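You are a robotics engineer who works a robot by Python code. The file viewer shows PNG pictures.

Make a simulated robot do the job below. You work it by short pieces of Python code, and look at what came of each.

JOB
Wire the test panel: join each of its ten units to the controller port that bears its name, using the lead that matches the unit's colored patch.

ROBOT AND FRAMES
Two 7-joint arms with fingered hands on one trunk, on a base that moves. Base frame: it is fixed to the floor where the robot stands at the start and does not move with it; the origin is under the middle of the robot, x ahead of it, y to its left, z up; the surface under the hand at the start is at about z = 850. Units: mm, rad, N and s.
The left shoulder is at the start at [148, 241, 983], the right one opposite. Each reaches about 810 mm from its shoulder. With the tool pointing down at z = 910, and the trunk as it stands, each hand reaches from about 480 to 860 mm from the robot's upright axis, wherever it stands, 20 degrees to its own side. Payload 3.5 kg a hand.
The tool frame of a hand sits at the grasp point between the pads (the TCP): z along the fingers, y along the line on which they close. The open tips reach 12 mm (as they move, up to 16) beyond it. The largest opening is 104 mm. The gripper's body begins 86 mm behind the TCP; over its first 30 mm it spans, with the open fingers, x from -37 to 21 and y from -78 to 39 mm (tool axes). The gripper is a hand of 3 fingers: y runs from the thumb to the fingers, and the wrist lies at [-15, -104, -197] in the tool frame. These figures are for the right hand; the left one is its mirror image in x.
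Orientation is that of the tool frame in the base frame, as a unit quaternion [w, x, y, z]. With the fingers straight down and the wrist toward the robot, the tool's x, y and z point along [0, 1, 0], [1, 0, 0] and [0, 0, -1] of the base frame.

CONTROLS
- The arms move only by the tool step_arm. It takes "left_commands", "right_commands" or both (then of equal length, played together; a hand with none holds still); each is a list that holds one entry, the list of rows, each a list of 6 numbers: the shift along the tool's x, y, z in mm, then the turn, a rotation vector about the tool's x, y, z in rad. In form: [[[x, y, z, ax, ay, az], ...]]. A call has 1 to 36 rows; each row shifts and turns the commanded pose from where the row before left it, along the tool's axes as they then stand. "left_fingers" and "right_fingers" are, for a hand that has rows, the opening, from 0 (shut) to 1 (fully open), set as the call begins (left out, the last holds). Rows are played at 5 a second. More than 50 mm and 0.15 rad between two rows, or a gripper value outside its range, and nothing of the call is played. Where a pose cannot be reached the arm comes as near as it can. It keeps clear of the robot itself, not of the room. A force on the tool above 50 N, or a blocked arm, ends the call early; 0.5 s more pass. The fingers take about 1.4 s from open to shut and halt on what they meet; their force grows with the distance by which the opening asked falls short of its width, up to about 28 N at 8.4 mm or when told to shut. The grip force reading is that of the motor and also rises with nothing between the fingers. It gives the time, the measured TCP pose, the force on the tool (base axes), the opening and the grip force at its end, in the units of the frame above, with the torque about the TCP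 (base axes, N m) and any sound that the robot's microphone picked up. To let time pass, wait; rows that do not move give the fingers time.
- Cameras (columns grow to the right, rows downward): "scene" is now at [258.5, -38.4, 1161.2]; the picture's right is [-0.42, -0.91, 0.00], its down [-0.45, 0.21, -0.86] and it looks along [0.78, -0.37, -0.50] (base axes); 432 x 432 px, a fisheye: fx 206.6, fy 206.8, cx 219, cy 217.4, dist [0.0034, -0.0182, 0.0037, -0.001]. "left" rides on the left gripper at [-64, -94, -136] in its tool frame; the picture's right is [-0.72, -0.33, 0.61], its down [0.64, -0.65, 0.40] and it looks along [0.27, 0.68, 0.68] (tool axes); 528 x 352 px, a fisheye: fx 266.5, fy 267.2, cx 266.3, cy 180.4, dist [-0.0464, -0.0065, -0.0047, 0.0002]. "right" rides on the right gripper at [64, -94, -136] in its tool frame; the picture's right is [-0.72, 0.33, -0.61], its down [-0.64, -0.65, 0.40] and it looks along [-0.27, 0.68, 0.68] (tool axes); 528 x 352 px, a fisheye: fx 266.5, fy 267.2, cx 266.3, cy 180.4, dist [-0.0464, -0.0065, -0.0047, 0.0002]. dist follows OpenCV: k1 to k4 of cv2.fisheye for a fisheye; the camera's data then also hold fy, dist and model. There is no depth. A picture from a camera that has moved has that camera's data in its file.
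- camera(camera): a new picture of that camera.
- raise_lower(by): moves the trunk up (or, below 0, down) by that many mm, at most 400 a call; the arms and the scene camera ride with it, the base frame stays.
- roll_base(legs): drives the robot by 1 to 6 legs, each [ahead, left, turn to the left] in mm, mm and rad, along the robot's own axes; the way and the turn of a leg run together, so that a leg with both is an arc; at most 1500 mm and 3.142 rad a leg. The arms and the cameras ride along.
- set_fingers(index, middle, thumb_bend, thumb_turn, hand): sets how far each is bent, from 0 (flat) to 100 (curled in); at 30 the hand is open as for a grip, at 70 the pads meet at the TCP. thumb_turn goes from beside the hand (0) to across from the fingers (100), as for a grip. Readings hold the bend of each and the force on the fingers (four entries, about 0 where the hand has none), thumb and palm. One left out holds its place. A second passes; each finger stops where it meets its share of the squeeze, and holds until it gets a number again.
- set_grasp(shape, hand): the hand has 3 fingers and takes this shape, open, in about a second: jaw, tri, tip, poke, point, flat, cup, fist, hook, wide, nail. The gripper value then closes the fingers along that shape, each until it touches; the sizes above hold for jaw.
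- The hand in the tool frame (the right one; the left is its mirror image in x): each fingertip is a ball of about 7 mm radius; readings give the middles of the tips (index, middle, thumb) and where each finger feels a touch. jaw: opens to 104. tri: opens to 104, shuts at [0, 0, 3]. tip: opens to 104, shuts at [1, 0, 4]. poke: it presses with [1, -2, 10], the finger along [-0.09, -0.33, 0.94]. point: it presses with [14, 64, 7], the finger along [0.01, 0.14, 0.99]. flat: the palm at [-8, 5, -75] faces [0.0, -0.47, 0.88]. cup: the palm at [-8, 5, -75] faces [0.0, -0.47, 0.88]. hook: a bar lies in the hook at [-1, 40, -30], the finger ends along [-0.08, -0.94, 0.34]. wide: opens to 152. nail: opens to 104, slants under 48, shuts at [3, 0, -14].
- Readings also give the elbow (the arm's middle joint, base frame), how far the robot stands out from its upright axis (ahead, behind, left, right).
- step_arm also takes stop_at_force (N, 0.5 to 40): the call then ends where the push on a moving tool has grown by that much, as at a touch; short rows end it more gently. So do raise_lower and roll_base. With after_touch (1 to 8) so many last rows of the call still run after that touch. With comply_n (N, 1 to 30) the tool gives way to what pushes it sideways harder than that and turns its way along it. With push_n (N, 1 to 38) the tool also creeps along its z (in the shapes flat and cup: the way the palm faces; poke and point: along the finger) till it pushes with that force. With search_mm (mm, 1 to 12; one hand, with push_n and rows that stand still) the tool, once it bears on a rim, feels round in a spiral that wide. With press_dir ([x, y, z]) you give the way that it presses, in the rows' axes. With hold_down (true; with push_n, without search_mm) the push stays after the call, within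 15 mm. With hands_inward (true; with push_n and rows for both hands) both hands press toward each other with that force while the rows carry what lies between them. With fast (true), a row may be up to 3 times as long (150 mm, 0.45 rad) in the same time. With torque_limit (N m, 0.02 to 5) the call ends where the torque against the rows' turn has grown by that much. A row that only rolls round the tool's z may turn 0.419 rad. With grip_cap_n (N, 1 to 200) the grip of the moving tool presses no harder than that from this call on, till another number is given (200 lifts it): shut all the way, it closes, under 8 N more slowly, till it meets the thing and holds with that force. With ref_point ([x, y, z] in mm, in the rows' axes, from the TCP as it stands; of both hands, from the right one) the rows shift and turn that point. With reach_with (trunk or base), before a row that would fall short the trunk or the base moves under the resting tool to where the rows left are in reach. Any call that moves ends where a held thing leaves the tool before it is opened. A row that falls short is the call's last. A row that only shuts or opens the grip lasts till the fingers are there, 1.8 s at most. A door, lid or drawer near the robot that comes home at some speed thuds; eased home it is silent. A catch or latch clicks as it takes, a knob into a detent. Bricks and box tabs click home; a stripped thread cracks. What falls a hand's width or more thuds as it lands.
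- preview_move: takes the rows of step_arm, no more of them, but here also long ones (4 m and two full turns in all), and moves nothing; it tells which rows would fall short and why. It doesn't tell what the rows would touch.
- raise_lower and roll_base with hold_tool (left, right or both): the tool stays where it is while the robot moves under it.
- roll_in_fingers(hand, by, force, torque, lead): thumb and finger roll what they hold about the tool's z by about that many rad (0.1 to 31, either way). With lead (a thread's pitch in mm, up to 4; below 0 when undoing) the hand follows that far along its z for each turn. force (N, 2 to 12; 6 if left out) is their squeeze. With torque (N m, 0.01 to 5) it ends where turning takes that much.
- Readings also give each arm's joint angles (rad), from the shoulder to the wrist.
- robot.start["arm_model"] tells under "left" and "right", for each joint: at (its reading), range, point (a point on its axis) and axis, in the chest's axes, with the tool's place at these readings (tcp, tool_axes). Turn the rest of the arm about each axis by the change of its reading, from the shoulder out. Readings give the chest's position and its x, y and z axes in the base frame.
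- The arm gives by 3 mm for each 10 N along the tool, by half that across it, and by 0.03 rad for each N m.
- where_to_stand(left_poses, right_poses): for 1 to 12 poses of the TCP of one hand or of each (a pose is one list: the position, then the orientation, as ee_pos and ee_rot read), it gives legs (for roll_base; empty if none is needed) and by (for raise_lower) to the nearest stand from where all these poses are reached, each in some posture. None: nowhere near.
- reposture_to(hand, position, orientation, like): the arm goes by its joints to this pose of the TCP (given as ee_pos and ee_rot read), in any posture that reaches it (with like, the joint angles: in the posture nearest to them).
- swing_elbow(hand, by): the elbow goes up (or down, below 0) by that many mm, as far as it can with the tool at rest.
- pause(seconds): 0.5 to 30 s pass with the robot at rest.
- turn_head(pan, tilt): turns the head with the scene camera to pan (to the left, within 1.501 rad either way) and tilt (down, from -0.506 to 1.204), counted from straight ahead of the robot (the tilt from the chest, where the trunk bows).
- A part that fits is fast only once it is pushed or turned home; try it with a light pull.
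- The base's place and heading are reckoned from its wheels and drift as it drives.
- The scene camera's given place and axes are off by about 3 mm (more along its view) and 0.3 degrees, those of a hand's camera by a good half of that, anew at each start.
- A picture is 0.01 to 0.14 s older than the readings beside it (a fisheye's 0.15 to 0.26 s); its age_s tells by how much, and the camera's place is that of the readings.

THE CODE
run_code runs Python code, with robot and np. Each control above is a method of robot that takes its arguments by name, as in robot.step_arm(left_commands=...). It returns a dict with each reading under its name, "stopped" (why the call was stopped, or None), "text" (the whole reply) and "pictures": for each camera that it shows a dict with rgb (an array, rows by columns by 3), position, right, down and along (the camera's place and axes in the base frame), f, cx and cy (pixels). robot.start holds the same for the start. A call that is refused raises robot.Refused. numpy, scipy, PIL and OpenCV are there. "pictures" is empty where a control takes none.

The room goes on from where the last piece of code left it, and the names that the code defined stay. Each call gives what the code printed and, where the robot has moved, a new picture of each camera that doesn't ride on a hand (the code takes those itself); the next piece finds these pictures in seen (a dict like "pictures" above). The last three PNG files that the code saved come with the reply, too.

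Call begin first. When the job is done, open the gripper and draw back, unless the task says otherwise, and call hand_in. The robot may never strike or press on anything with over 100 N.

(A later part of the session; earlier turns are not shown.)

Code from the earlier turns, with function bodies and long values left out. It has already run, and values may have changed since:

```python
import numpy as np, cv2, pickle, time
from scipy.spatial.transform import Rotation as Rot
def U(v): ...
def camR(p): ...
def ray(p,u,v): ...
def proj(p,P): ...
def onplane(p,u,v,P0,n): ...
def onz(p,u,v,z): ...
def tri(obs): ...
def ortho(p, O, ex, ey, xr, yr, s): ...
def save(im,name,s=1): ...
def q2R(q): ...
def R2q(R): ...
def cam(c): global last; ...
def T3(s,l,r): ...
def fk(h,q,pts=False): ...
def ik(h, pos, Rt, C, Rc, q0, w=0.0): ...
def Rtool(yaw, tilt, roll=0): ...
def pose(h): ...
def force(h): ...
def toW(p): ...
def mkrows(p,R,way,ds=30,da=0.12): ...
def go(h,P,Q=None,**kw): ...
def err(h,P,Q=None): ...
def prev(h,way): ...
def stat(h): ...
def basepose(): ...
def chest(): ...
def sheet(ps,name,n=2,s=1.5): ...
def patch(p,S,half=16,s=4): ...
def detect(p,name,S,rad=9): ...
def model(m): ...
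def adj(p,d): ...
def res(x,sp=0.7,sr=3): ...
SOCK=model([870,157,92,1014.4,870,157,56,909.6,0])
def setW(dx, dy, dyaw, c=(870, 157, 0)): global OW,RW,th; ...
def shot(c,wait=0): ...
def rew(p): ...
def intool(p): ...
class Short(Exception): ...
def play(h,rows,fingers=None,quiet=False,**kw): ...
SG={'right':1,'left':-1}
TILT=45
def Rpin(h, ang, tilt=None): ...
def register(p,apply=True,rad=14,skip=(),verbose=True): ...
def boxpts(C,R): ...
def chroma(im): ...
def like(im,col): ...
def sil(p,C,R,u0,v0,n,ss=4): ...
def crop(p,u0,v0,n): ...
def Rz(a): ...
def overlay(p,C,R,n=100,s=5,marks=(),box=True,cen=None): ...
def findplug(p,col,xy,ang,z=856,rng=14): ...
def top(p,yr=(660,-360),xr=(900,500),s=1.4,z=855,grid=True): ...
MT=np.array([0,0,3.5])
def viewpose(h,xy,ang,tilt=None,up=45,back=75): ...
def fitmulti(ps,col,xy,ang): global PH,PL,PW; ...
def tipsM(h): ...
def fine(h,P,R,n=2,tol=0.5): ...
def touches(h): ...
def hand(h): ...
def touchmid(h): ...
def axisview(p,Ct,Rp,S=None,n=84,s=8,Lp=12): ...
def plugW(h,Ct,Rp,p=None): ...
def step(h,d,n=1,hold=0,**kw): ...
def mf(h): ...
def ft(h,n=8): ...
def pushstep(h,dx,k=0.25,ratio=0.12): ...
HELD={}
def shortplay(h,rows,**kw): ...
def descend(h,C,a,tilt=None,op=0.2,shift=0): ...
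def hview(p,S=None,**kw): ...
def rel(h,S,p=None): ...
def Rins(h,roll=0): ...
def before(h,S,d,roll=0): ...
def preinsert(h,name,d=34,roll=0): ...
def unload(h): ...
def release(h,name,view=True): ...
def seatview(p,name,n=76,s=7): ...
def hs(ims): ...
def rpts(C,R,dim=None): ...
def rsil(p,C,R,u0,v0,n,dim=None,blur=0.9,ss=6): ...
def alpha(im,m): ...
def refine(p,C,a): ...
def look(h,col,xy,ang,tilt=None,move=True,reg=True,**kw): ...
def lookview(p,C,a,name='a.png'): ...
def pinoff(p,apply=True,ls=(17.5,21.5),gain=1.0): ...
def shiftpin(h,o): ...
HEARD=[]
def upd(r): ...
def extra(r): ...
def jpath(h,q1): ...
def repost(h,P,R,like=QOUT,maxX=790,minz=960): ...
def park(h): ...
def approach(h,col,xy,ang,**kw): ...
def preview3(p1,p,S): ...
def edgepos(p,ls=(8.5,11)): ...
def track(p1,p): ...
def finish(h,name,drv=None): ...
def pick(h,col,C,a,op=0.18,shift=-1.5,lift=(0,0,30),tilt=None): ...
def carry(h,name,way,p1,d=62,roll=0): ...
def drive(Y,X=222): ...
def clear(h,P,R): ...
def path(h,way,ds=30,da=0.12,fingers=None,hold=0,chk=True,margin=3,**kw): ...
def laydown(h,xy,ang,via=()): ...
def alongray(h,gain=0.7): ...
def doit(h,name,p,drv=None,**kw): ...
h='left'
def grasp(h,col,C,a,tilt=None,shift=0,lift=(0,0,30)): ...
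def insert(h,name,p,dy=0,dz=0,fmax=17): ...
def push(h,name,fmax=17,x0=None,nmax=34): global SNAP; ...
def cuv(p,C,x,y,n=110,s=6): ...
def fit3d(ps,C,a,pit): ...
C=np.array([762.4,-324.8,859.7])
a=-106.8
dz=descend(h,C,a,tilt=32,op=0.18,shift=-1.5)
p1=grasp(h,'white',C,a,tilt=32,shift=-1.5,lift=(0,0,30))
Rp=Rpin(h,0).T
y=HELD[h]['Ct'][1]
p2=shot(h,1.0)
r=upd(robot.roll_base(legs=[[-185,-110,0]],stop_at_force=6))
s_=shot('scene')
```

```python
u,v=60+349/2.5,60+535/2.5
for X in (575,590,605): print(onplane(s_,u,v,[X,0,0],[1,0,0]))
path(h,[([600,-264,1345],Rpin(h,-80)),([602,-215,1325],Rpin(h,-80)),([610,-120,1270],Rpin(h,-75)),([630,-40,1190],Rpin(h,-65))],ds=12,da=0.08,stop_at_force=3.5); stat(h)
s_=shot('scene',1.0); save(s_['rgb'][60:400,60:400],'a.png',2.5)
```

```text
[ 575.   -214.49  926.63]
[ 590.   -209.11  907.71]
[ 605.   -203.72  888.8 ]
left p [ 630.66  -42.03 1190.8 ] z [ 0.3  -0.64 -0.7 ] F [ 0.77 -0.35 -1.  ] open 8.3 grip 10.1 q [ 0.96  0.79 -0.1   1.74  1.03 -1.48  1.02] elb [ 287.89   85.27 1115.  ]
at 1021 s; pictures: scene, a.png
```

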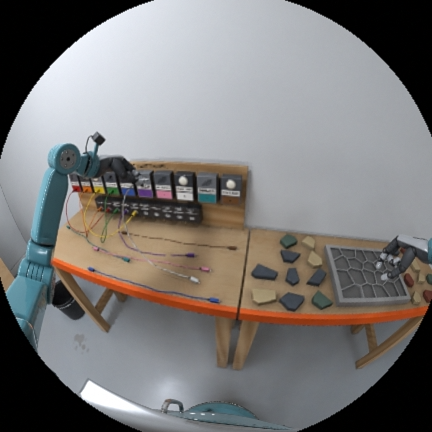

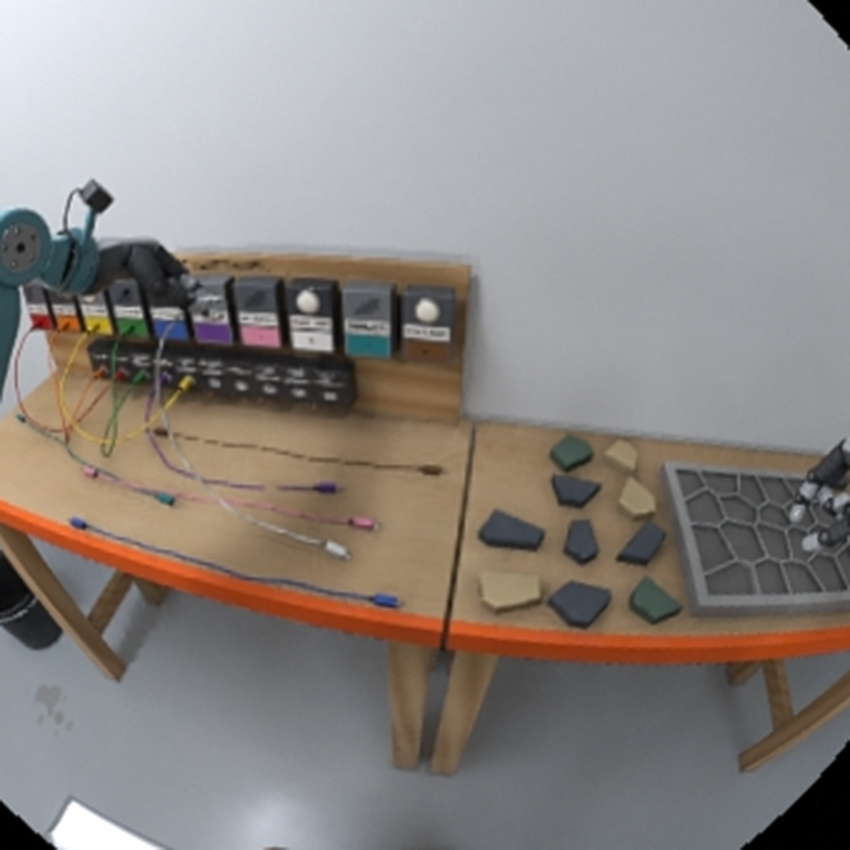

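```python
go(h,[625,-10,1090],Rpin(h,-50),ds=15,stop_at_force=3.5)
r=upd(robot.roll_base(legs=[[100,60,0]])); print(r['stopped'],np.array(basepose()))
go(h,[690,60,1020],Rpin(h,-35),ds=15,stop_at_force=3.5); stat(h)
bx,by,_=basepose()
r=upd(robot.roll_base(legs=[[float(222-bx),35,0]])); print(r['stopped'],np.array(basepose())); stat(h)
upd(robot.turn_head(pan=0,tilt=0.8))
pr=shot(h,0.6); register(pr,rad=20); register(pr)
p=carry(h,'Pwhite',[([770,115,960],Rpin(h,-10))],p1)
```

```text
None [ 150.32 -306.14    0.  ]
left p [ 687.46   59.9  1019.6 ] z [ 0.58 -0.41 -0.7 ] F [-0.13 -0.8   0.1 ] open 8.1 grip 10.0 q [ 0.26  0.68  0.06  2.11  0.36 -1.3   1.5 ] elb [ 269.88  120.18 1010.3 ]
None [ 219.79 -271.74   -0.  ]
left p [ 758.35   95.04 1018.8 ] z [ 0.58 -0.41 -0.71] F [ 0.15  0.16 -0.6 ] open 8.1 grip 10.6 q [ 0.26  0.68  0.06  2.11  0.36 -1.3   1.49] elb [ 339.99  155.99 1006.9 ]
register n=7 [1.4  0.03 1.4  2.31] rms 0.09
register n=6 [-0.04 -0.01  1.42 -0.13] rms 0.09
register n=3 [-0.03 -0.02  0.14  0.17] rms 0.04
register n=2 [-1.85 -0.26  0.22 -1.37] rms 0.03
rel cam [-30.95   0.49   1.22] arm [-29.77   0.09  -0.38]
open 7.5 grip 10.4 tips [-0.8, 9.9, 3.9] [-1.1, -12.2, 3.1] touch [[-1.0, 6.1, 3.7], None, [-1.4, -6.2, 2.6]] ff [8.8, 0.0, 0.0, 0.0, 9.0, 0.1] F [-0.31 -0.33  0.1 ]
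left p [837.45 130.15 911.7 ] z [ 0.71  0.01 -0.71] F [-0.31 -0.33  0.1 ] open 7.5 grip 10.4 q [ 0.51  0.3  -0.15  1.53 -0.44 -1.3   1.97] elb [417.24  51.94 980.4 ]
in-hand shift -0.90
at 1044 s; pictures: scene, a.png
```

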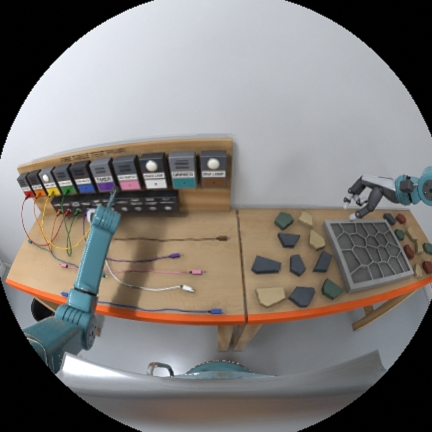

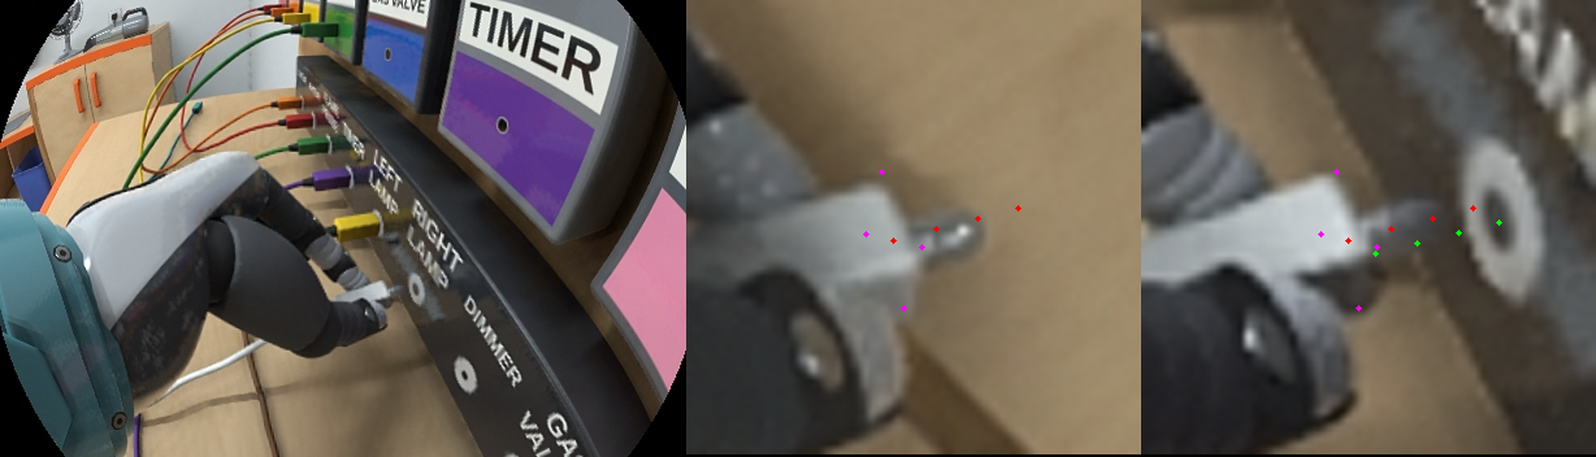

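```python
alongray(h)
s_=doit(h,'Pwhite',p,drv=-450)
```

```text
touch y 0.34 Ct [-0.07  0.14  3.85]
hole seen at [0.13 0.65] 0.68
aim [-30.96   1.58   0.37]
touch [-22.21  -1.34  -0.58] [-3.49 -1.01 -0.23]
-21.7:5 -21.2:6 -19.6:7 -20.3:8 -19.8:8 -16.8:6 -14.9:9 -14.9:10 -14.0:9 -14.3:9 -10.2:5 -9.9:5 -7.8:7 -7.9:9 -7.6:12 -6.5:13 -8.3:15 -8.3:15 -8.3:18 -8.4:17 -8.3:17 -8.3:17 -8.3:20
end [-8.28  0.48 -7.18] [-19.75  -0.52   1.22] touchmid [-0.6  -0.4   4.75]
open 6.4 grip 25.7 tips [-1.9, 5.2, 1.9] [2.0, -9.1, 3.1] touch [[-1.6, 5.9, 7.0], None, [1.3, -7.0, 1.8]] ff [41.8, 0.0, 0.0, 0.0, 24.3, 0.1] F [-21.01  -1.08   1.3 ]
at 1075 s; pictures: scene, b.png
```

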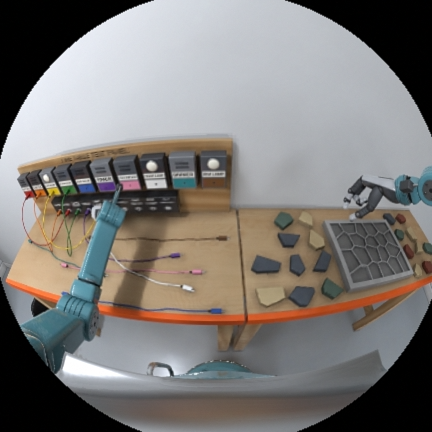

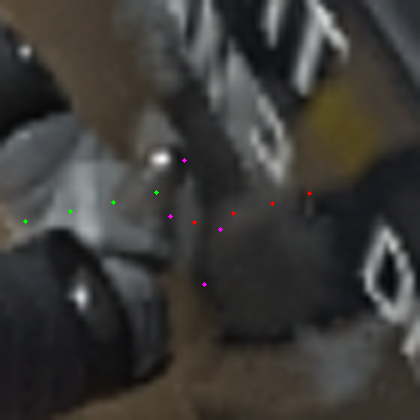

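```python
step(h,[-5,0,0],3,hold=2,fingers=0.0,grip_cap_n=12); print(mf(h)); hand(h)
step(h,[-25,0,0],8,hold=2); print(mf(h)); hand(h)
p4=shot(h,0.6); save(hs([p4['rgb'],hview(p4,SOCK['Pwhite'],n=88,s=4)]),'a.png',1.8)
```

```text
[-10.59   0.43   1.  ]
open 8.1 grip 12.1 tips [-1.9, 6.3, 1.8] [2.2, -9.6, 2.4] touch [[-1.5, 6.5, 5.8], None, [2.1, -6.8, 2.3]] ff [16.5, 0.0, 0.0, 0.0, 9.8, 0.0] F [-10.32   0.27   0.5 ]
[-0.03  0.75 -0.29]
open 6.8 grip 5.6 tips [-0.5, 6.2, 3.5] [-0.1, -9.7, 2.5] touch [[-0.3, 5.4, 3.2], None, [0.3, -6.4, 2.3]] ff [3.8, 0.0, 0.0, 0.1, 3.8, 0.0] F [0.24 0.51 1.1 ]
at 1079 s; pictures: scene, a.png
```

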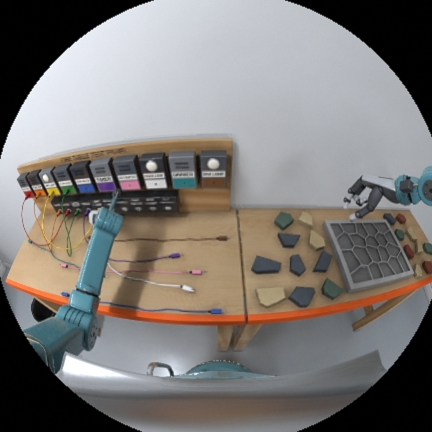

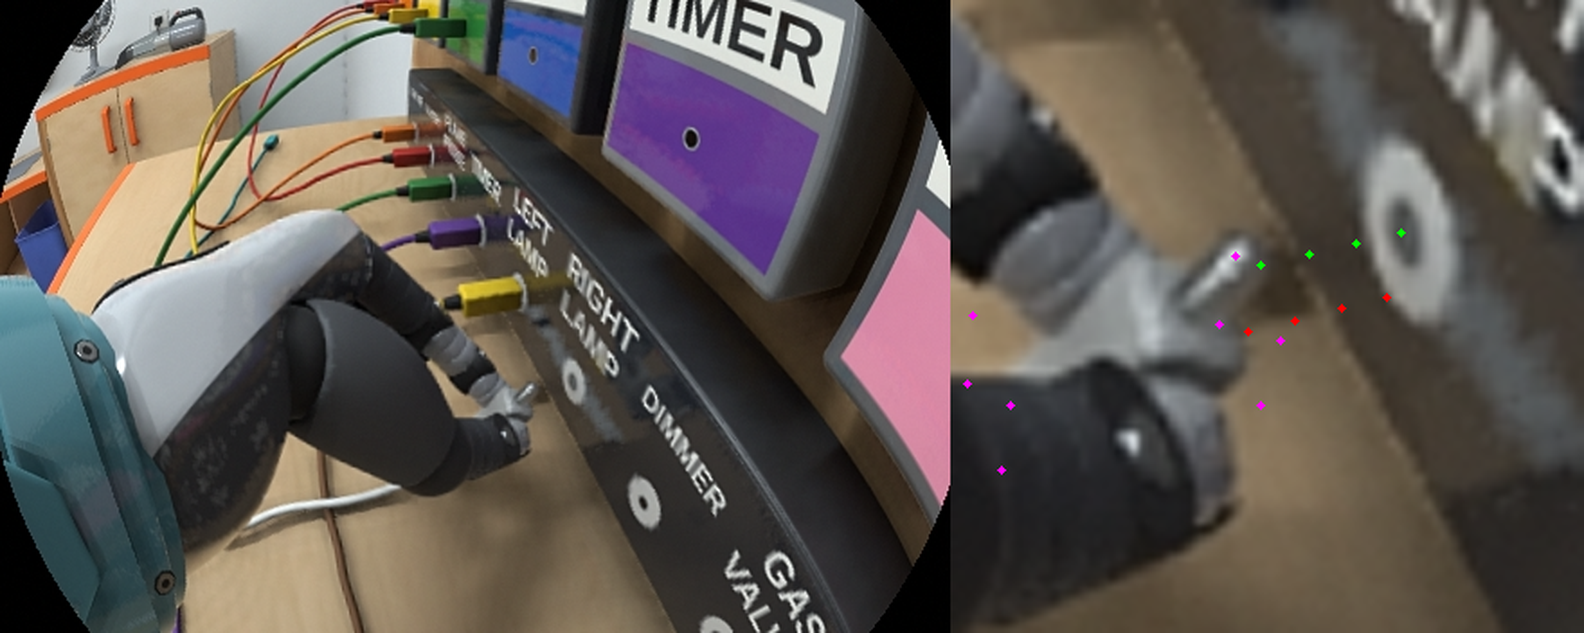

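```python
shortplay(h,[[0]*6]*3,fingers=0.0,grip_cap_n=20); hand(h)
H=HELD[h]; q=intool(p4); u,v=proj(q,H['Ct']+H['Rp'][:,0]*16); u0,v0=int(u-44),int(v-44)
pts=[onplane(q,u0+(x/1.8-528+.5)/4-.5,v0+(y/1.8+.5)/4-.5,[0,-0.5,0],[0,1,0]) for x,y in [(1190,308),(1243,243)]]
print(pts); d=U(pts[1]-pts[0]); d2=U(pts[1]-MT); print(d,d2,np.degrees(np.arctan2(-d[0],d[2])),np.degrees(np.arctan2(-d2[0],d2[2])))
```

```text
open 3.3 grip 8.9 tips [-0.9, 6.5, 3.8] [2.8, -9.6, 2.1] touch [[-1.0, 4.9, 4.4], None, [2.7, -7.8, 2.9]] ff [7.3, 0.1, 0.0, 0.0, 7.4, 0.0] F [ 0.7  -0.17 -0.1 ]
[array([-8.98, -0.5 ,  2.99]), array([-17.29,  -0.5 ,   0.23])]
[-0.95  0.   -0.32] [-0.98 -0.03 -0.19] 108.40851244741798 100.7217666268229
at 1080 s; pictures: scene
```

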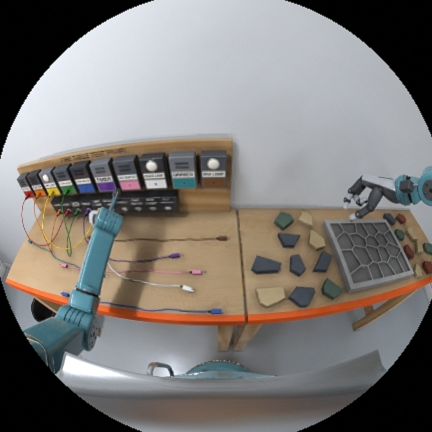

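```python
path(h,[([770,115,905],Rpin(h,-5,25)),([740,105,885],Rpin(h,-10,-10))],ds=10,da=0.07,stop_at_force=4); hand(h)
step(h,[0,0,-28],20,stop_at_force=2,quiet=True); hand(h); print(pose(h)[0])
shortplay(h,[[0]*6]*6,fingers=0.22); HELD.pop(h)
p_,R_=pose(h); go(h,p_+[0,0,35],R_,ds=8)
P,R=viewpose(h,(738,105),-10,up=55,back=65); go(h,P,R,hold=2,ds=15)
pp=shot(h,0.6); save(pp['rgb'],'a.png',2)
```

```text
open 4.4 grip 8.6 tips [-1.9, 5.9, 3.7] [-0.4, -9.9, 1.7] touch [[-2.4, 4.2, 2.4], None, [0.2, -6.5, 3.5]] ff [8.0, 0.0, 0.1, 0.0, 7.8, 0.0] F [-0.22  0.03 -0.1 ]
open 5.5 grip 11.3 tips [-1.8, 6.0, 2.9] [1.8, -9.8, 2.5] touch [[-2.0, 5.2, 4.0], None, [1.2, -6.7, 2.2]] ff [9.8, 0.1, 0.1, 0.0, 9.4, 0.0] F [ 0.26 -0.12 -0.4 ]
[739.33 104.38 863.  ]
at 1096 s; pictures: scene, a.png
```

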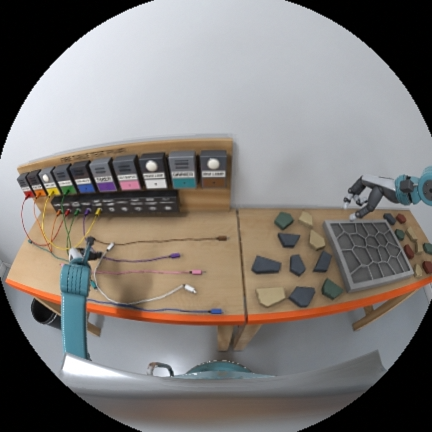

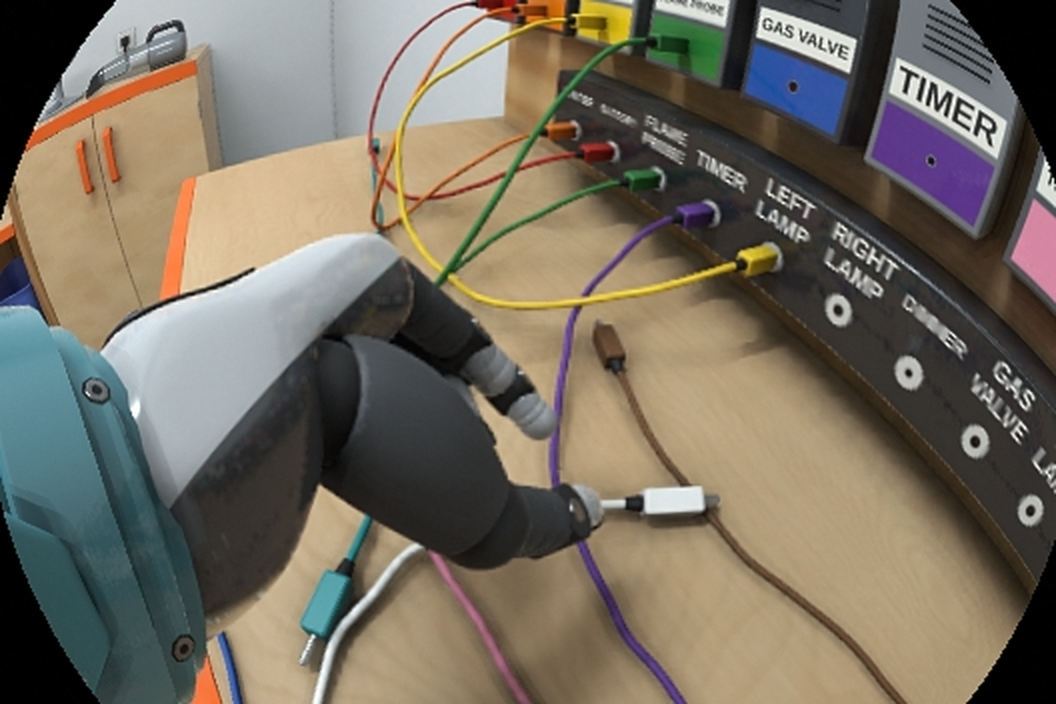

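```python
register(pp)
c0=onz(pp,673/2,501/2,856); print(c0)
C,a,q=findplug(pp,'white',c0[:2],-25,z=856); C,a,d,c=refine(pp,C,a); print(C,a,d,c)
P,R=viewpose(h,C[:2],a-35,up=50,back=62); go(h,P,R,hold=2,ds=15); pb=shot(h,0.6); register(pb,apply=False)
lib26=r'''
def fit3d(ps,col,C,a,pit=0):
    from scipy.optimize import minimize
    dat=[]
    for p_ in ps:
        u,v=proj(p_,C); u0,v0=int(u-35),int(v-35); im=crop(p_,u0,v0,70); dat.append((p_,u0,v0,alpha(im,rsil(p_,C,Rz(a),u0,v0,70))))
    Rm=lambda x: Rot.from_euler('ZYX',[x[3],-x[4],x[5]],degrees=True).as_matrix()
    def cost(x): return sum(np.sum((rsil(p_,x[:3]+k*x[6:9],Rm(x),u0,v0,70,[26,11.7,1.5])-L)**2) for k,(p_,u0,v0,L) in enumerate(dat))+0.02*x[5]**2+8*np.sum(x[6:9]**2)
    x=np.r_[C,a,pit,0,0,0,0]
    for st in (1.5,0.7,0.3): x=minimize(cost,x,method='Nelder-Mead',options=dict(initial_simplex=np.vstack([x,x+st*np.diag([1,1,1,3,3,4,.5,.5,.5])]),xatol=0.03,fatol=0.02)).x
    return x,Rm(x)
'''
exec(lib26)
x3,R3=fit3d([pp,pb],'white',C,a); print(x3)
save(hs([overlay(pp,x3[:3],R3,n=80,s=6),overlay(pb,x3[:3],R3,n=80,s=6)]),'b.png')
```

```text
register n=3 [-0.52 -0.13  0.38 -0.29] rms 0.06
[737.62 104.6  856.  ]
[738.62 105.03 856.  ] -27.527312359296367 [29.08 10.04] 87.35005971961785
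register n=6 [-1.01 -0.   -0.44 -1.03] rms 0.06
[734.74 103.45 860.73 -25.95  -3.02  25.26  -0.37   0.02  -0.26]
at 1099 s; pictures: scene, b.png
```

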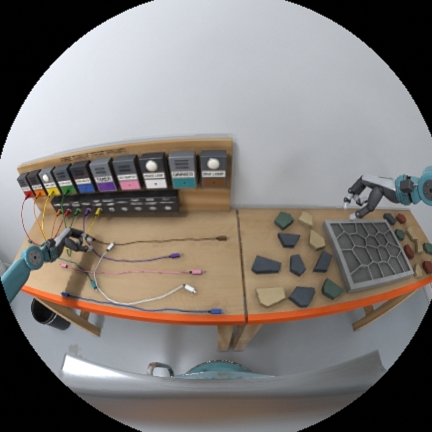

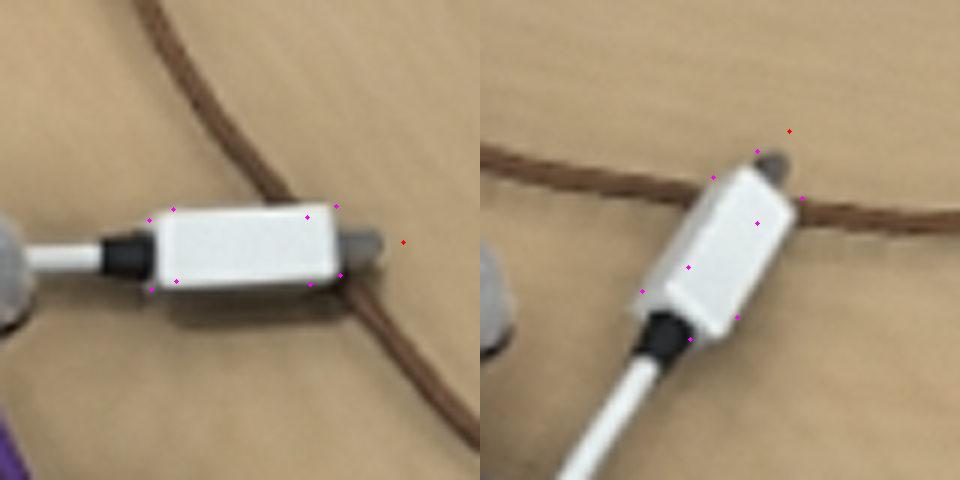

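```python
lib27=r'''
ROLL=0
def Rpin(h,ang,tilt=None):
    t=TILT if tilt is None else tilt
    return Rot.from_rotvec(Rz(ang)[:,0]*np.radians(ROLL)).as_matrix()@Rtool(ang-90*SG[h],t*SG[h])
'''
exec(lib27)
C=np.array([734.7,103.5,860.7]); a=-26.0; ROLL=12
try:
    d=Rz(a)[:,0]; R=Rpin(h,a); T=np.array([C[0],C[1],862.8])-2.5*d-R@MT
    go(h,T+[0,0,24],R,ds=15,hold=2,fingers=0.2); fine(h,T+[0,0,11],R)
    r=step(h,[0,0,-12],12,stop_at_force=2,quiet=True); p_,R_=pose(h); print(r['stopped'],p_-T); hand(h)
    pq=shot(h,0.5)
finally: ROLL=0
save(overlay(pq,x3[:3],R3,n=90,s=6),'b.png')
```

```text
stopped in row 12 (left hand): the force on the tool changed by as much as was asked; the commanded pose now lies on the row's line, as far along as the tool got [ 1.7  -2.89  0.78]
open 20.3 grip 0.0 tips [0.0, 16.6, 5.1] [0.6, -17.0, 2.9] touch [None, None, [5.3, -18.6, 11.5]] ff [0.0, 0.0, 0.0, 0.0, 2.0, 0.0] F [-0.19 -0.07  1.3 ]
at 1106 s; pictures: scene, b.png
```

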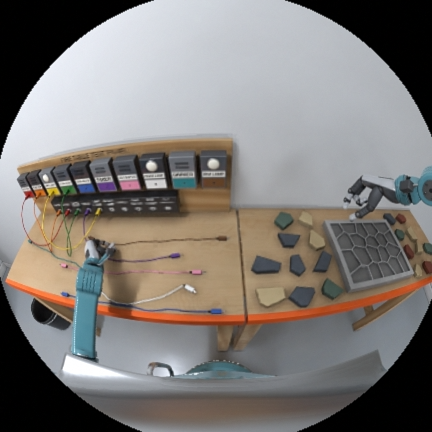

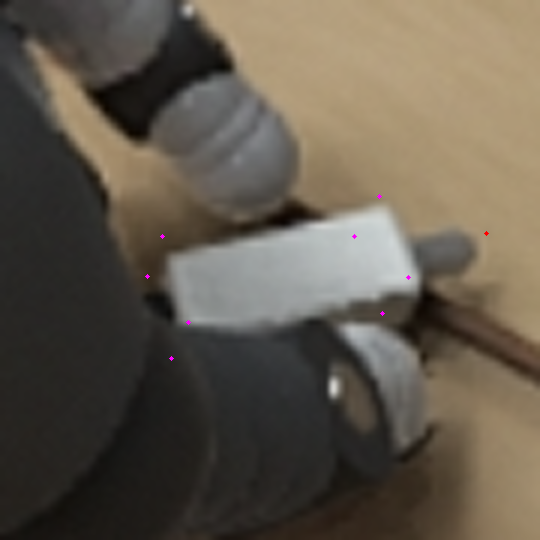

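```python
p1=grasp(h,'white',C,a,shift=-1.0,lift=(0,0,30))
pinoff(p1,apply=False)
save(hview(p1,n=80,s=7),'b.png')
```

```text
open 9.9 grip 5.0 tips [0.2, 11.0, 4.4] [-1.2, -12.2, 3.2] touch [[0.5, 5.8, 5.3], None, [0.1, -5.8, 3.9]] ff [3.3, 0.0, 0.1, 0.0, 3.3, 0.0] F [-0.33 -0.55 -0.9 ]
open 7.8 grip 10.4 tips [-0.6, 10.7, 3.5] [-1.2, -12.2, 3.2] touch [[-0.7, 4.7, 3.9], None, [0.1, -7.3, 3.9]] ff [9.1, 0.1, 0.0, 0.1, 9.1, 0.0] F [0.  0.  0.1]
Ct [ 1.34 -1.05  6.26] touchmid [ 0.08 -1.05  4.03]
pin offset 0.46 width 4.5
at 1115 s; pictures: scene, b.png
```

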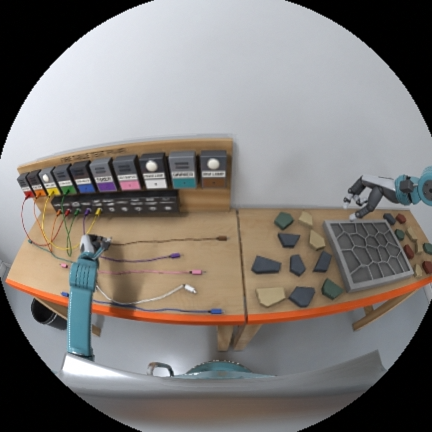

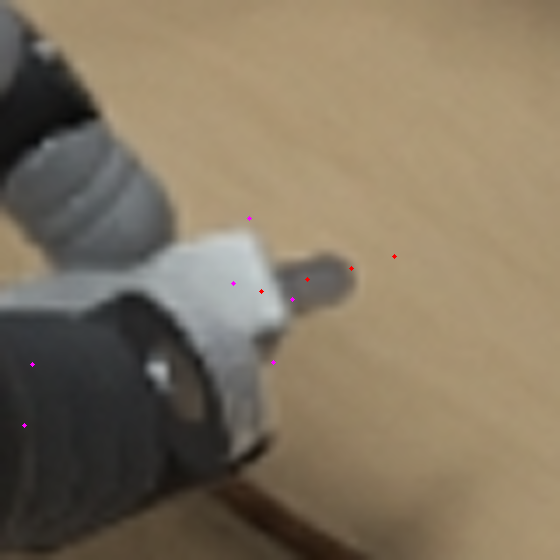

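```python
lib28=r'''
def findtip(p):
    h=p['cam']; H=HELD[h]; q=intool(p); Ct,Rp=H['Ct'],H['Rp']
    v=U(Ct+Rp[:,0]*20-q['position']); n=U(np.cross(v,Rp[:,0]))
    im=ortho(q,Ct,Rp[:,0],n,(14,38),(-1,1),10).astype(float).mean(0); l=14+np.arange(len(im))/10
    bg=im[-25:].mean(0); d=np.linalg.norm(chroma(im)-chroma(bg),axis=1); thr=0.5*np.median(d[(l>17)&(l<20)])
    k=np.where(d>thr)[0].max(); H['tip']=l[k]-0.3; print('tip at %.1f'%H['tip'])
def probe(h,name,p,dy=0,dz=0,aim=True):
    S=SOCK[name]; H=HELD[h]
    if aim:
        d=detect(p,name,S,4); Sp=S
        if d and d[1]>0.65: Sp=d[0]; print('hole seen at',(Sp-S)[1:],'%.2f'%d[1])
        e=rel(h,Sp,p); print('aim',e); H['off']=np.mean([e[0]-rel(h,S)[0],0])
    else: e=np.array([rel(h,S)[0],0,0])
    step(h,[0,-e[1]+dy,-e[2]+dz],hold=1)
    n=int(-e[0]-H['tip']+6); r=step(h,[n,0,0],n,stop_at_force=2.5,quiet=True)
    upd(robot.pause(seconds=0.5)); log=[]
    for i in range(6):
        F=mf(h); dep=rel(h,S)[0]+H['tip']+H['off']; log.append('%.1f:%s'%(dep,np.round(F,1)))
        if -F[0]>3.4 or dep>5: break
        step(h,[0.9,np.clip(0.3*F[1],-.4,.4),np.clip(0.3*F[2],-.4,.4)],1,hold=3)
    print('probe',' '.join(log))
    pq=shot(h,0.5); dep=(dep+rel(h,S,pq)[0]+H['tip'])/2; print('depth %.1f'%dep)
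    return pq,dep
def push(h,name,fmax=17,nmax=34):
    S=SOCK[name]; log=[]; hi=0; n0=len(HEARD); after=0; lat=np.zeros(2)
    shortplay(h,[[0]*6]*3,fingers=0.0,grip_cap_n=26)
    for i in range(nmax):
        F=mf(h); f=-F[0]
        d=pushstep(h,1.2 if f<9 else (0.8 if f<fmax-2 else 0.25),ratio=0.08 if f>7 else 0); lat+=d[1:]; F=mf(h); e=rel(h,S); log.append('%.1f:%.0f'%(e[0],-F[0]))
        if np.hypot(F[1],F[2])>7 or np.linalg.norm(lat)>3.0: print('SIDE',lat); break
        if len(HEARD)>n0:
            after+=1
            if after>=3 and -F[0]>13.8: hi+=2
        elif -F[0]>fmax-1.5: hi+=0.6
        if hi>=4 or -F[0]>fmax+2 or e[0]>-6.5: break
    print(' '.join(log)); print('end',rel(h,S),mf(h),'lat',lat,'touchmid',touchmid(h))
    upd(robot.pause(seconds=1.0))
    global SNAP; SNAP=any('snap' in l for t,l in HEARD[n0:])
    return shot(h)
def doit(h,name,p,drv=None,**kw):
    pq,dep=probe(h,name,p,**kw)
    if dep<2.6: save(hs([hview(p,SOCK[name],n=64,s=8),hview(pq,SOCK[name],n=64,s=8)]),'b.png'); print('CHECK'); return
    return seat(h,name,drv)
def seat(h,name,drv=None):
    p3=push(h,name); hand(h)
    if SNAP: return finish(h,name,drv=drv)
    save(hview(p3,SOCK[name],n=70,s=7),'b.png')
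'''
exec(lib28)
pinoff(p1); findtip(p1)
p=carry(h,'Pwhite',[([765,120,925],Rpin(h,-10))],p1)
```

```text
pin offset 0.46 width 4.5
tip at 22.0
register n=3 [-0.02 -0.02  0.34 -0.36] rms 0.07
  > stopped in row 3 (left hand): the held thing left the tool; the commanded pose is now the measured one
register n=3 [ 0.68 -1.65  0.2   1.35] rms 0.12
rel cam [-33.24   1.31   1.58] arm [-34.12   2.41   1.19]
open 0.0 grip 22.9 tips [-2.2, 3.7, 3.9] [2.1, -3.9, 2.1] touch None ff [0.0, 0.0, 0.0, 0.0, 0.1, 0.0] F [ 0.36 -0.4  -0.1 ]
left p [832.38 132.86 916.4 ] z [ 0.71 -0.   -0.7 ] F [ 0.36 -0.4  -0.1 ] open 0.0 grip 22.9 q [ 0.49  0.21 -0.03  1.56 -0.49 -1.25  1.85] elb [408.57  27.11 969.9 ]
in-hand shift 3.90
at 1123 s; pictures: scene, a.png
```

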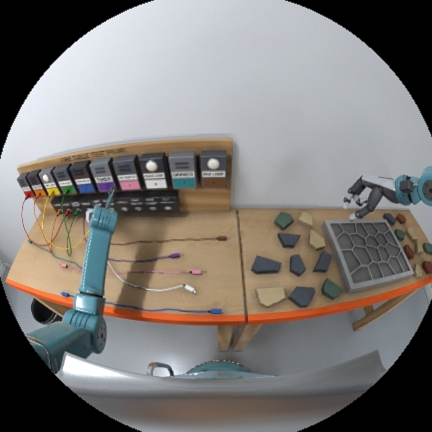

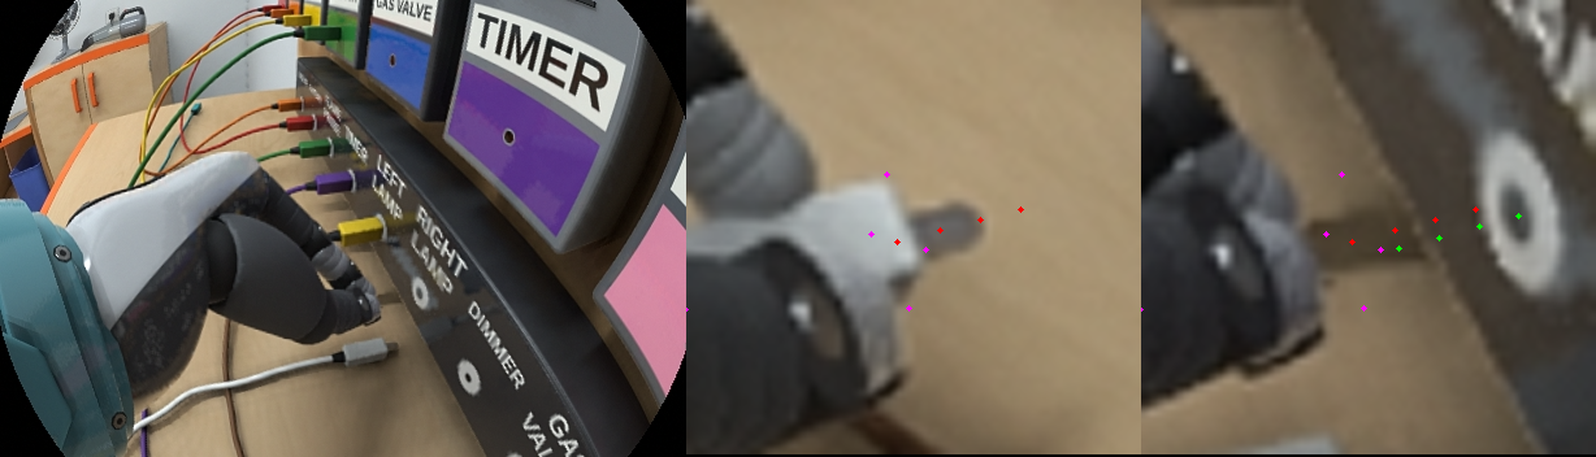

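```python
HELD.pop(h,None); play(h,[[0]*6]*5,fingers=0.2,grip_cap_n=12)
c0=onz(p,363/1.3,353/1.3,856); c1=onz(p,392/1.3,348/1.3,856); a0=np.degrees(np.arctan2(*(c1-c0)[1::-1])); print(c0,a0)
pp,C,a=look(h,'white',c0[:2],a0,up=55,back=65)
P,R=viewpose(h,C[:2],a-25,up=60,back=70); go(h,P,R,hold=2,ds=15); pb=shot(h,0.6); register(pb,apply=False)
x3,R3=fit3d([pp,pb],'white',C,a); print(x3)
save(hs([overlay(pp,x3[:3],R3,n=80,s=6),overlay(pb,x3[:3],R3,n=80,s=6)]),'b.png')
```

```text
[843.18 128.99 856.  ] -7.188319425136886
register n=2 [-1.16 -0.04  1.55  0.47] rms 0.02
white [847.5  131.44 855.8 ] ang -5.9 q 0.64 [26.53 10.36] cost 101
register n=3 [0.26 0.75 0.76 2.09] rms 0.03
[845.84 130.26 858.4   -0.76  -9.1   15.3   -0.    -0.07  -0.01]
at 1132 s; pictures: scene, b.png
```

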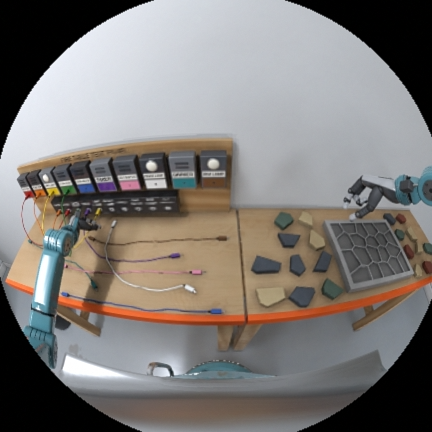

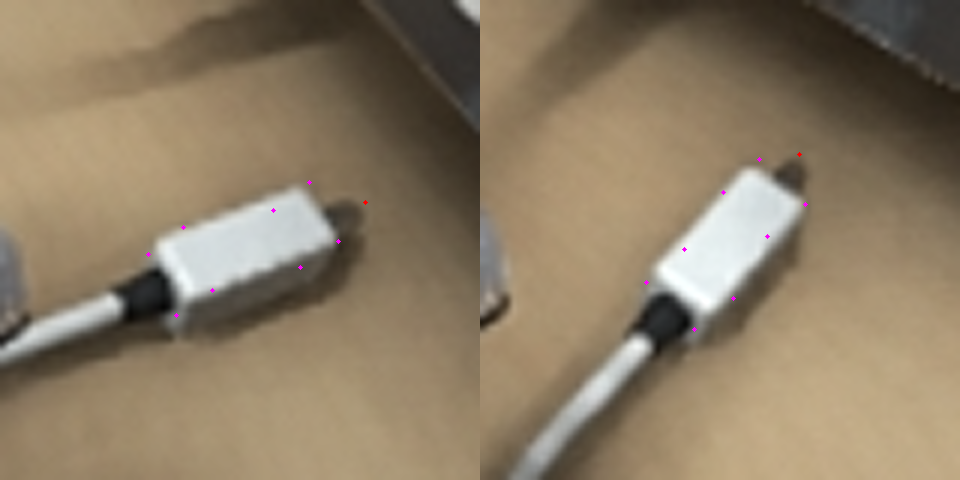

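```python
A=[(297,188),(337,238),(187,296),(155,245)]; B=[(271,167),(322,200),(226,313),(174,275)]
Q=[]
for (xa,ya),(xb,yb) in zip(A,B):
    X,e=tri([cuv(pp,x3[:3],xa,ya,80,6),cuv(pb,x3[:3],xb,yb,80,6)]); Q.append(X); print(X,e,onz(*cuv(pp,x3[:3],xa,ya,80,6),861.5),onz(*cuv(pb,x3[:3],xb,yb,80,6),861.5))
Q=np.array(Q); print(Q.mean(0))
```

```text
[857.96 134.11 861.91] [0.09, 0.09] [858.16 134.25 861.5 ] [858.41 134.19 861.5 ]
[859.98 124.49 859.35] [0.08, 0.08] [858.31 123.61 861.5 ] [858.26 124.36 861.5 ]
[831.48 126.32 860.39] [0.22, 0.21] [831.03 125.97 861.5 ] [830.48 126.17 861.5 ]
[832.28 136.16 860.11] [0.2, 0.2] [831.65 135.62 861.5 ] [831.09 135.91 861.5 ]
[845.42 130.27 860.44]
at 1132 s; pictures: none, as the robot has not moved
```

```python
C=np.array([844.7,130.0,855.8]); a=-3.6
go(h,[810,130,900],Rpin(h,a),ds=15)
p1=pick(h,'white',C,a,shift=-1.5,lift=(-35,0,32)); findtip(p1)
save(hview(p1,n=80,s=6),'b.png')
```

```text
down: M-want [1.14 0.57 0.69] F [0.25 0.2  0.9 ] touch [None, None, [5.7, -19.5, 12.2]] stopped
open 9.9 grip 5.7 tips [-1.3, 10.1, 4.0] [-0.8, -12.1, 2.7] touch [[-1.1, 6.3, 4.3], None, [-0.3, -7.3, 4.7]] ff [4.5, 0.0, 0.1, 0.0, 5.4, 0.1] F [-0.21 -0.29  0.1 ]
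open 8.0 grip 10.3 tips [-1.3, 10.1, 4.0] [-1.2, -10.9, 3.5] touch [[-0.6, 5.7, 3.4], None, [-0.8, -5.7, 3.1]] ff [9.7, 0.0, 0.0, 0.0, 9.7, 0.0] F [ 0.08 -0.5   0.3 ]
Ct [ 0.99 -0.03  6.61] touchmid [-0.83 -0.03  3.35]
pin offset -0.08 width 4.4
tip at 21.3
at 1148 s; pictures: scene, b.png
```

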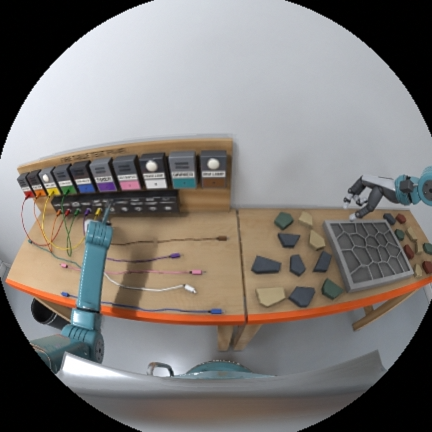

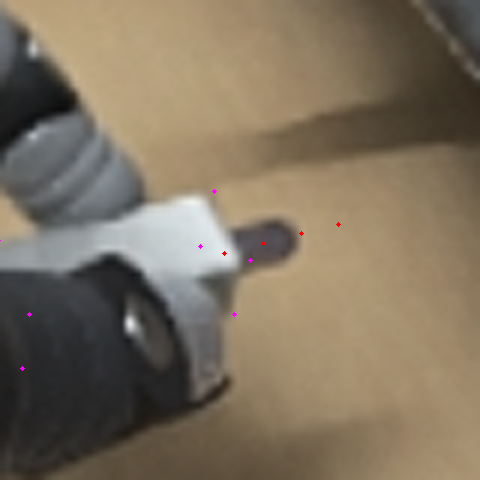

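```python
HELD[h]['tip']=22.0
p=carry(h,'Pwhite',[],p1)
assert touchmid(h) is not None
pq,dep=probe(h,'Pwhite',p)
save(hs([hview(p,SOCK['Pwhite'],n=64,s=8),hview(pq,SOCK['Pwhite'],n=64,s=8)]),'b.png')
```

```text
register n=3 [0.01 0.01 0.86 0.17] rms 0.04
register n=4 [1.05 0.6  0.37 0.95] rms 0.11
rel cam [-33.6    0.36   1.27] arm [-33.43   1.18   0.16]
open 8.0 grip 10.2 tips [-1.3, 10.1, 4.0] [-1.2, -10.9, 3.5] touch [[-1.2, 5.6, 4.3], None, [-1.6, -5.5, 2.3]] ff [9.6, 0.0, 0.0, 0.1, 9.7, 0.1] F [-0.26  0.44 -0.6 ]
left p [832.61 130.14 915.1 ] z [ 0.71  0.   -0.71] F [-0.26  0.44 -0.6 ] open 8.0 grip 10.2 q [ 0.49  0.2  -0.02  1.56 -0.5  -1.26  1.84] elb [413.2   25.86 971.4 ]
in-hand shift 0.00
hole seen at [-0.12  0.72] 0.69
aim [-33.6    0.48   0.55]
probe 1.6:[-0.8 -0.3 -0.3] 2.1:[-1.8  0.2  0.2] 3.6:[-2.2  0.3  0.2] 3.5:[-1.9 -1.3  0.4] 4.0:[-3.5 -1.   0.3]
depth 4.1
at 1164 s; pictures: scene, a.png, b.png
```

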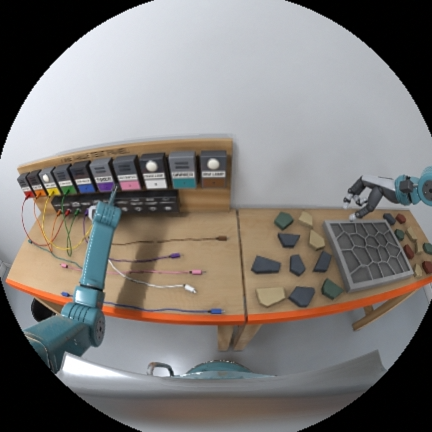

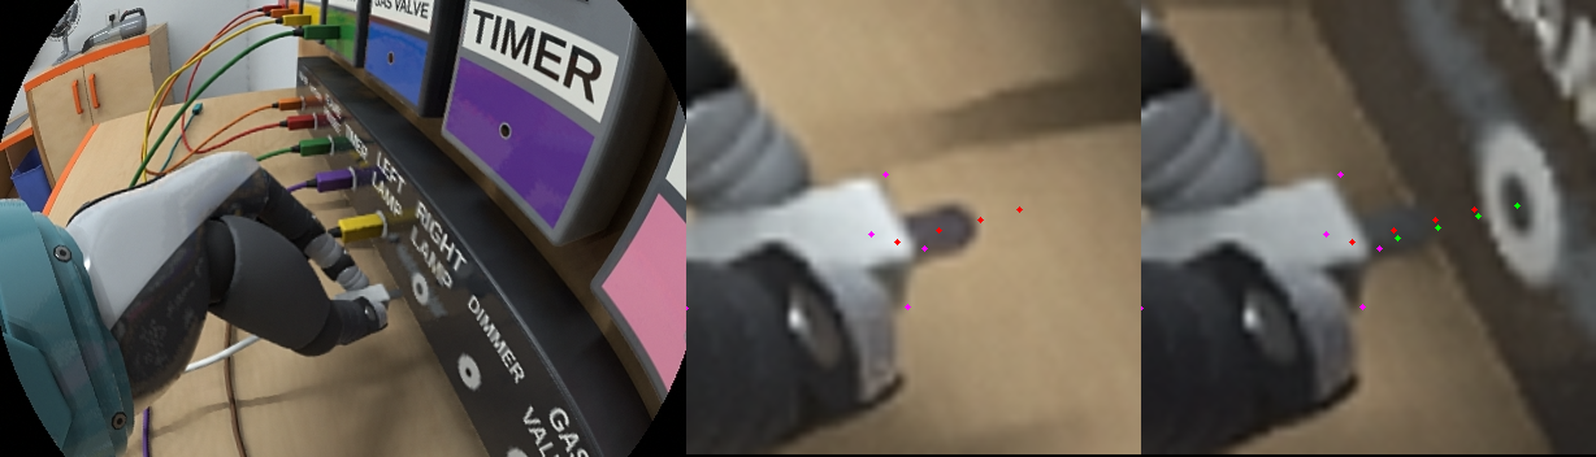

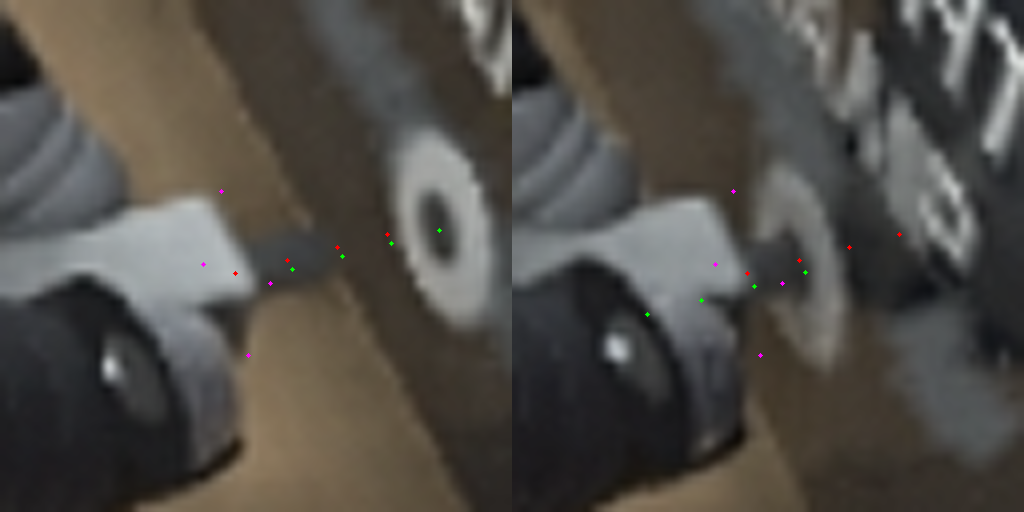

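```python
s_=seat(h,'Pwhite',drv=-460)
```

```text
!! heard: snap 1169.9
-17.1:5 -17.3:6 -17.3:8 -16.8:9 -15.3:10 -14.2:8 -11.8:9 -11.8:9 -10.9:10 -10.8:12 -10.5:13 -10.4:14 -10.9:17
end [-10.9   -0.92  -1.07] [-16.51  -1.27   0.83] lat [-1.18  0.06] touchmid [-0.35  1.25  3.  ]
open 7.3 grip 25.9 tips [-0.5, 10.2, 3.2] [-1.3, -10.1, 2.0] touch [[-1.1, 7.4, 3.9], None, [0.4, -5.4, 2.5]] ff [25.8, 0.0, 0.1, 0.0, 27.0, 0.0] F [-16.54  -1.33   0.4 ]
register n=2 [-1.07 -0.86  0.2  -1.12] rms 0.01
repost [ 0.06  1.44  0.22  2.1   1.55 -1.03  0.67] err 0.0 Xmax 759 zmin 1062
base [ 224.84 -470.13   -0.  ]
at 1198 s; pictures: scene, t.png, b.png
```

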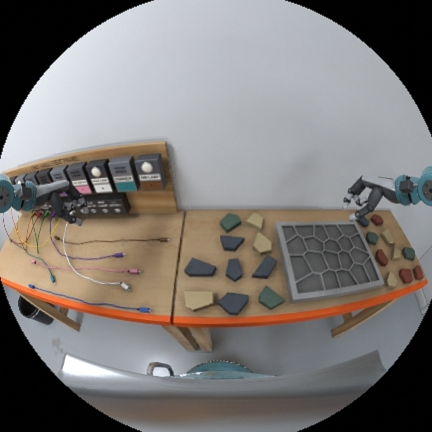

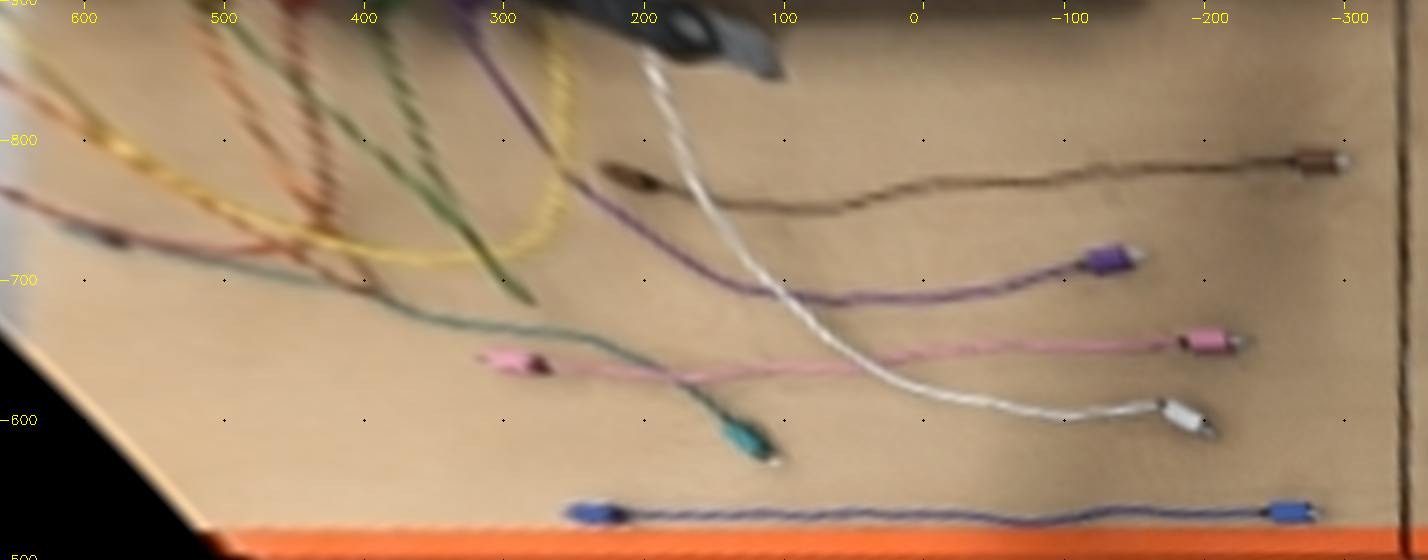

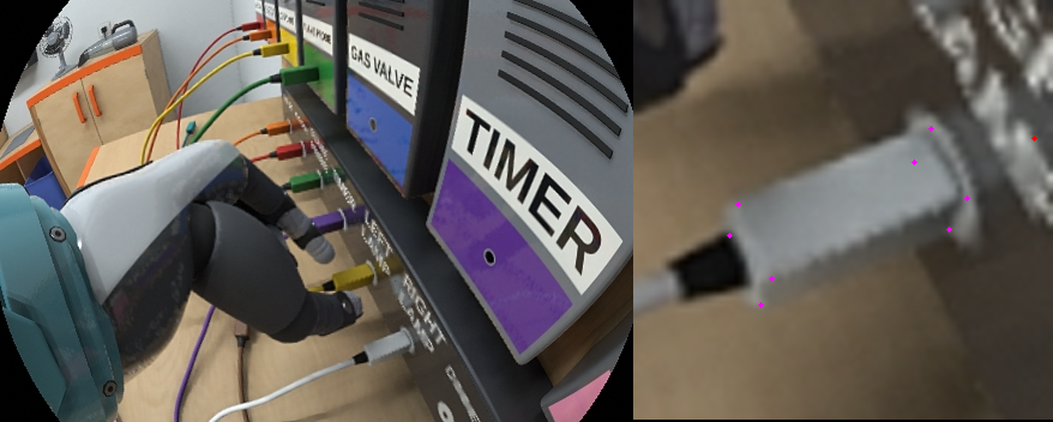

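```python
p,C,a=approach(h,'brown',(782,-283),-90)
```

```text
> left hand out of reach, approached as far as the arm can: row 1 (row 1: joint 1, 5 at its end (1 is at the shoulder); short by 8.0 mm and 0.0 rad)
left p [ 780.92 -208.71 1002.2 ] z [ 0.   -0.71 -0.71] F [-0.26  0.12  0.  ] open 17.6 grip 0.1 q [-1.18  2.07  0.81  1.61  2.84 -0.26 -0.27] elb [ 444.33   24.45 1262.5 ]
Traceback (most recent call last):
  File "code98", line 2, in <module>
    p,C,a=approach(h,'brown',(782,-283),-90)
          ~~~~~~~~^^^^^^^^^^^^^^^^^^^^^^^^^^
Short: None off 101
at 1200 s; pictures: scene
```

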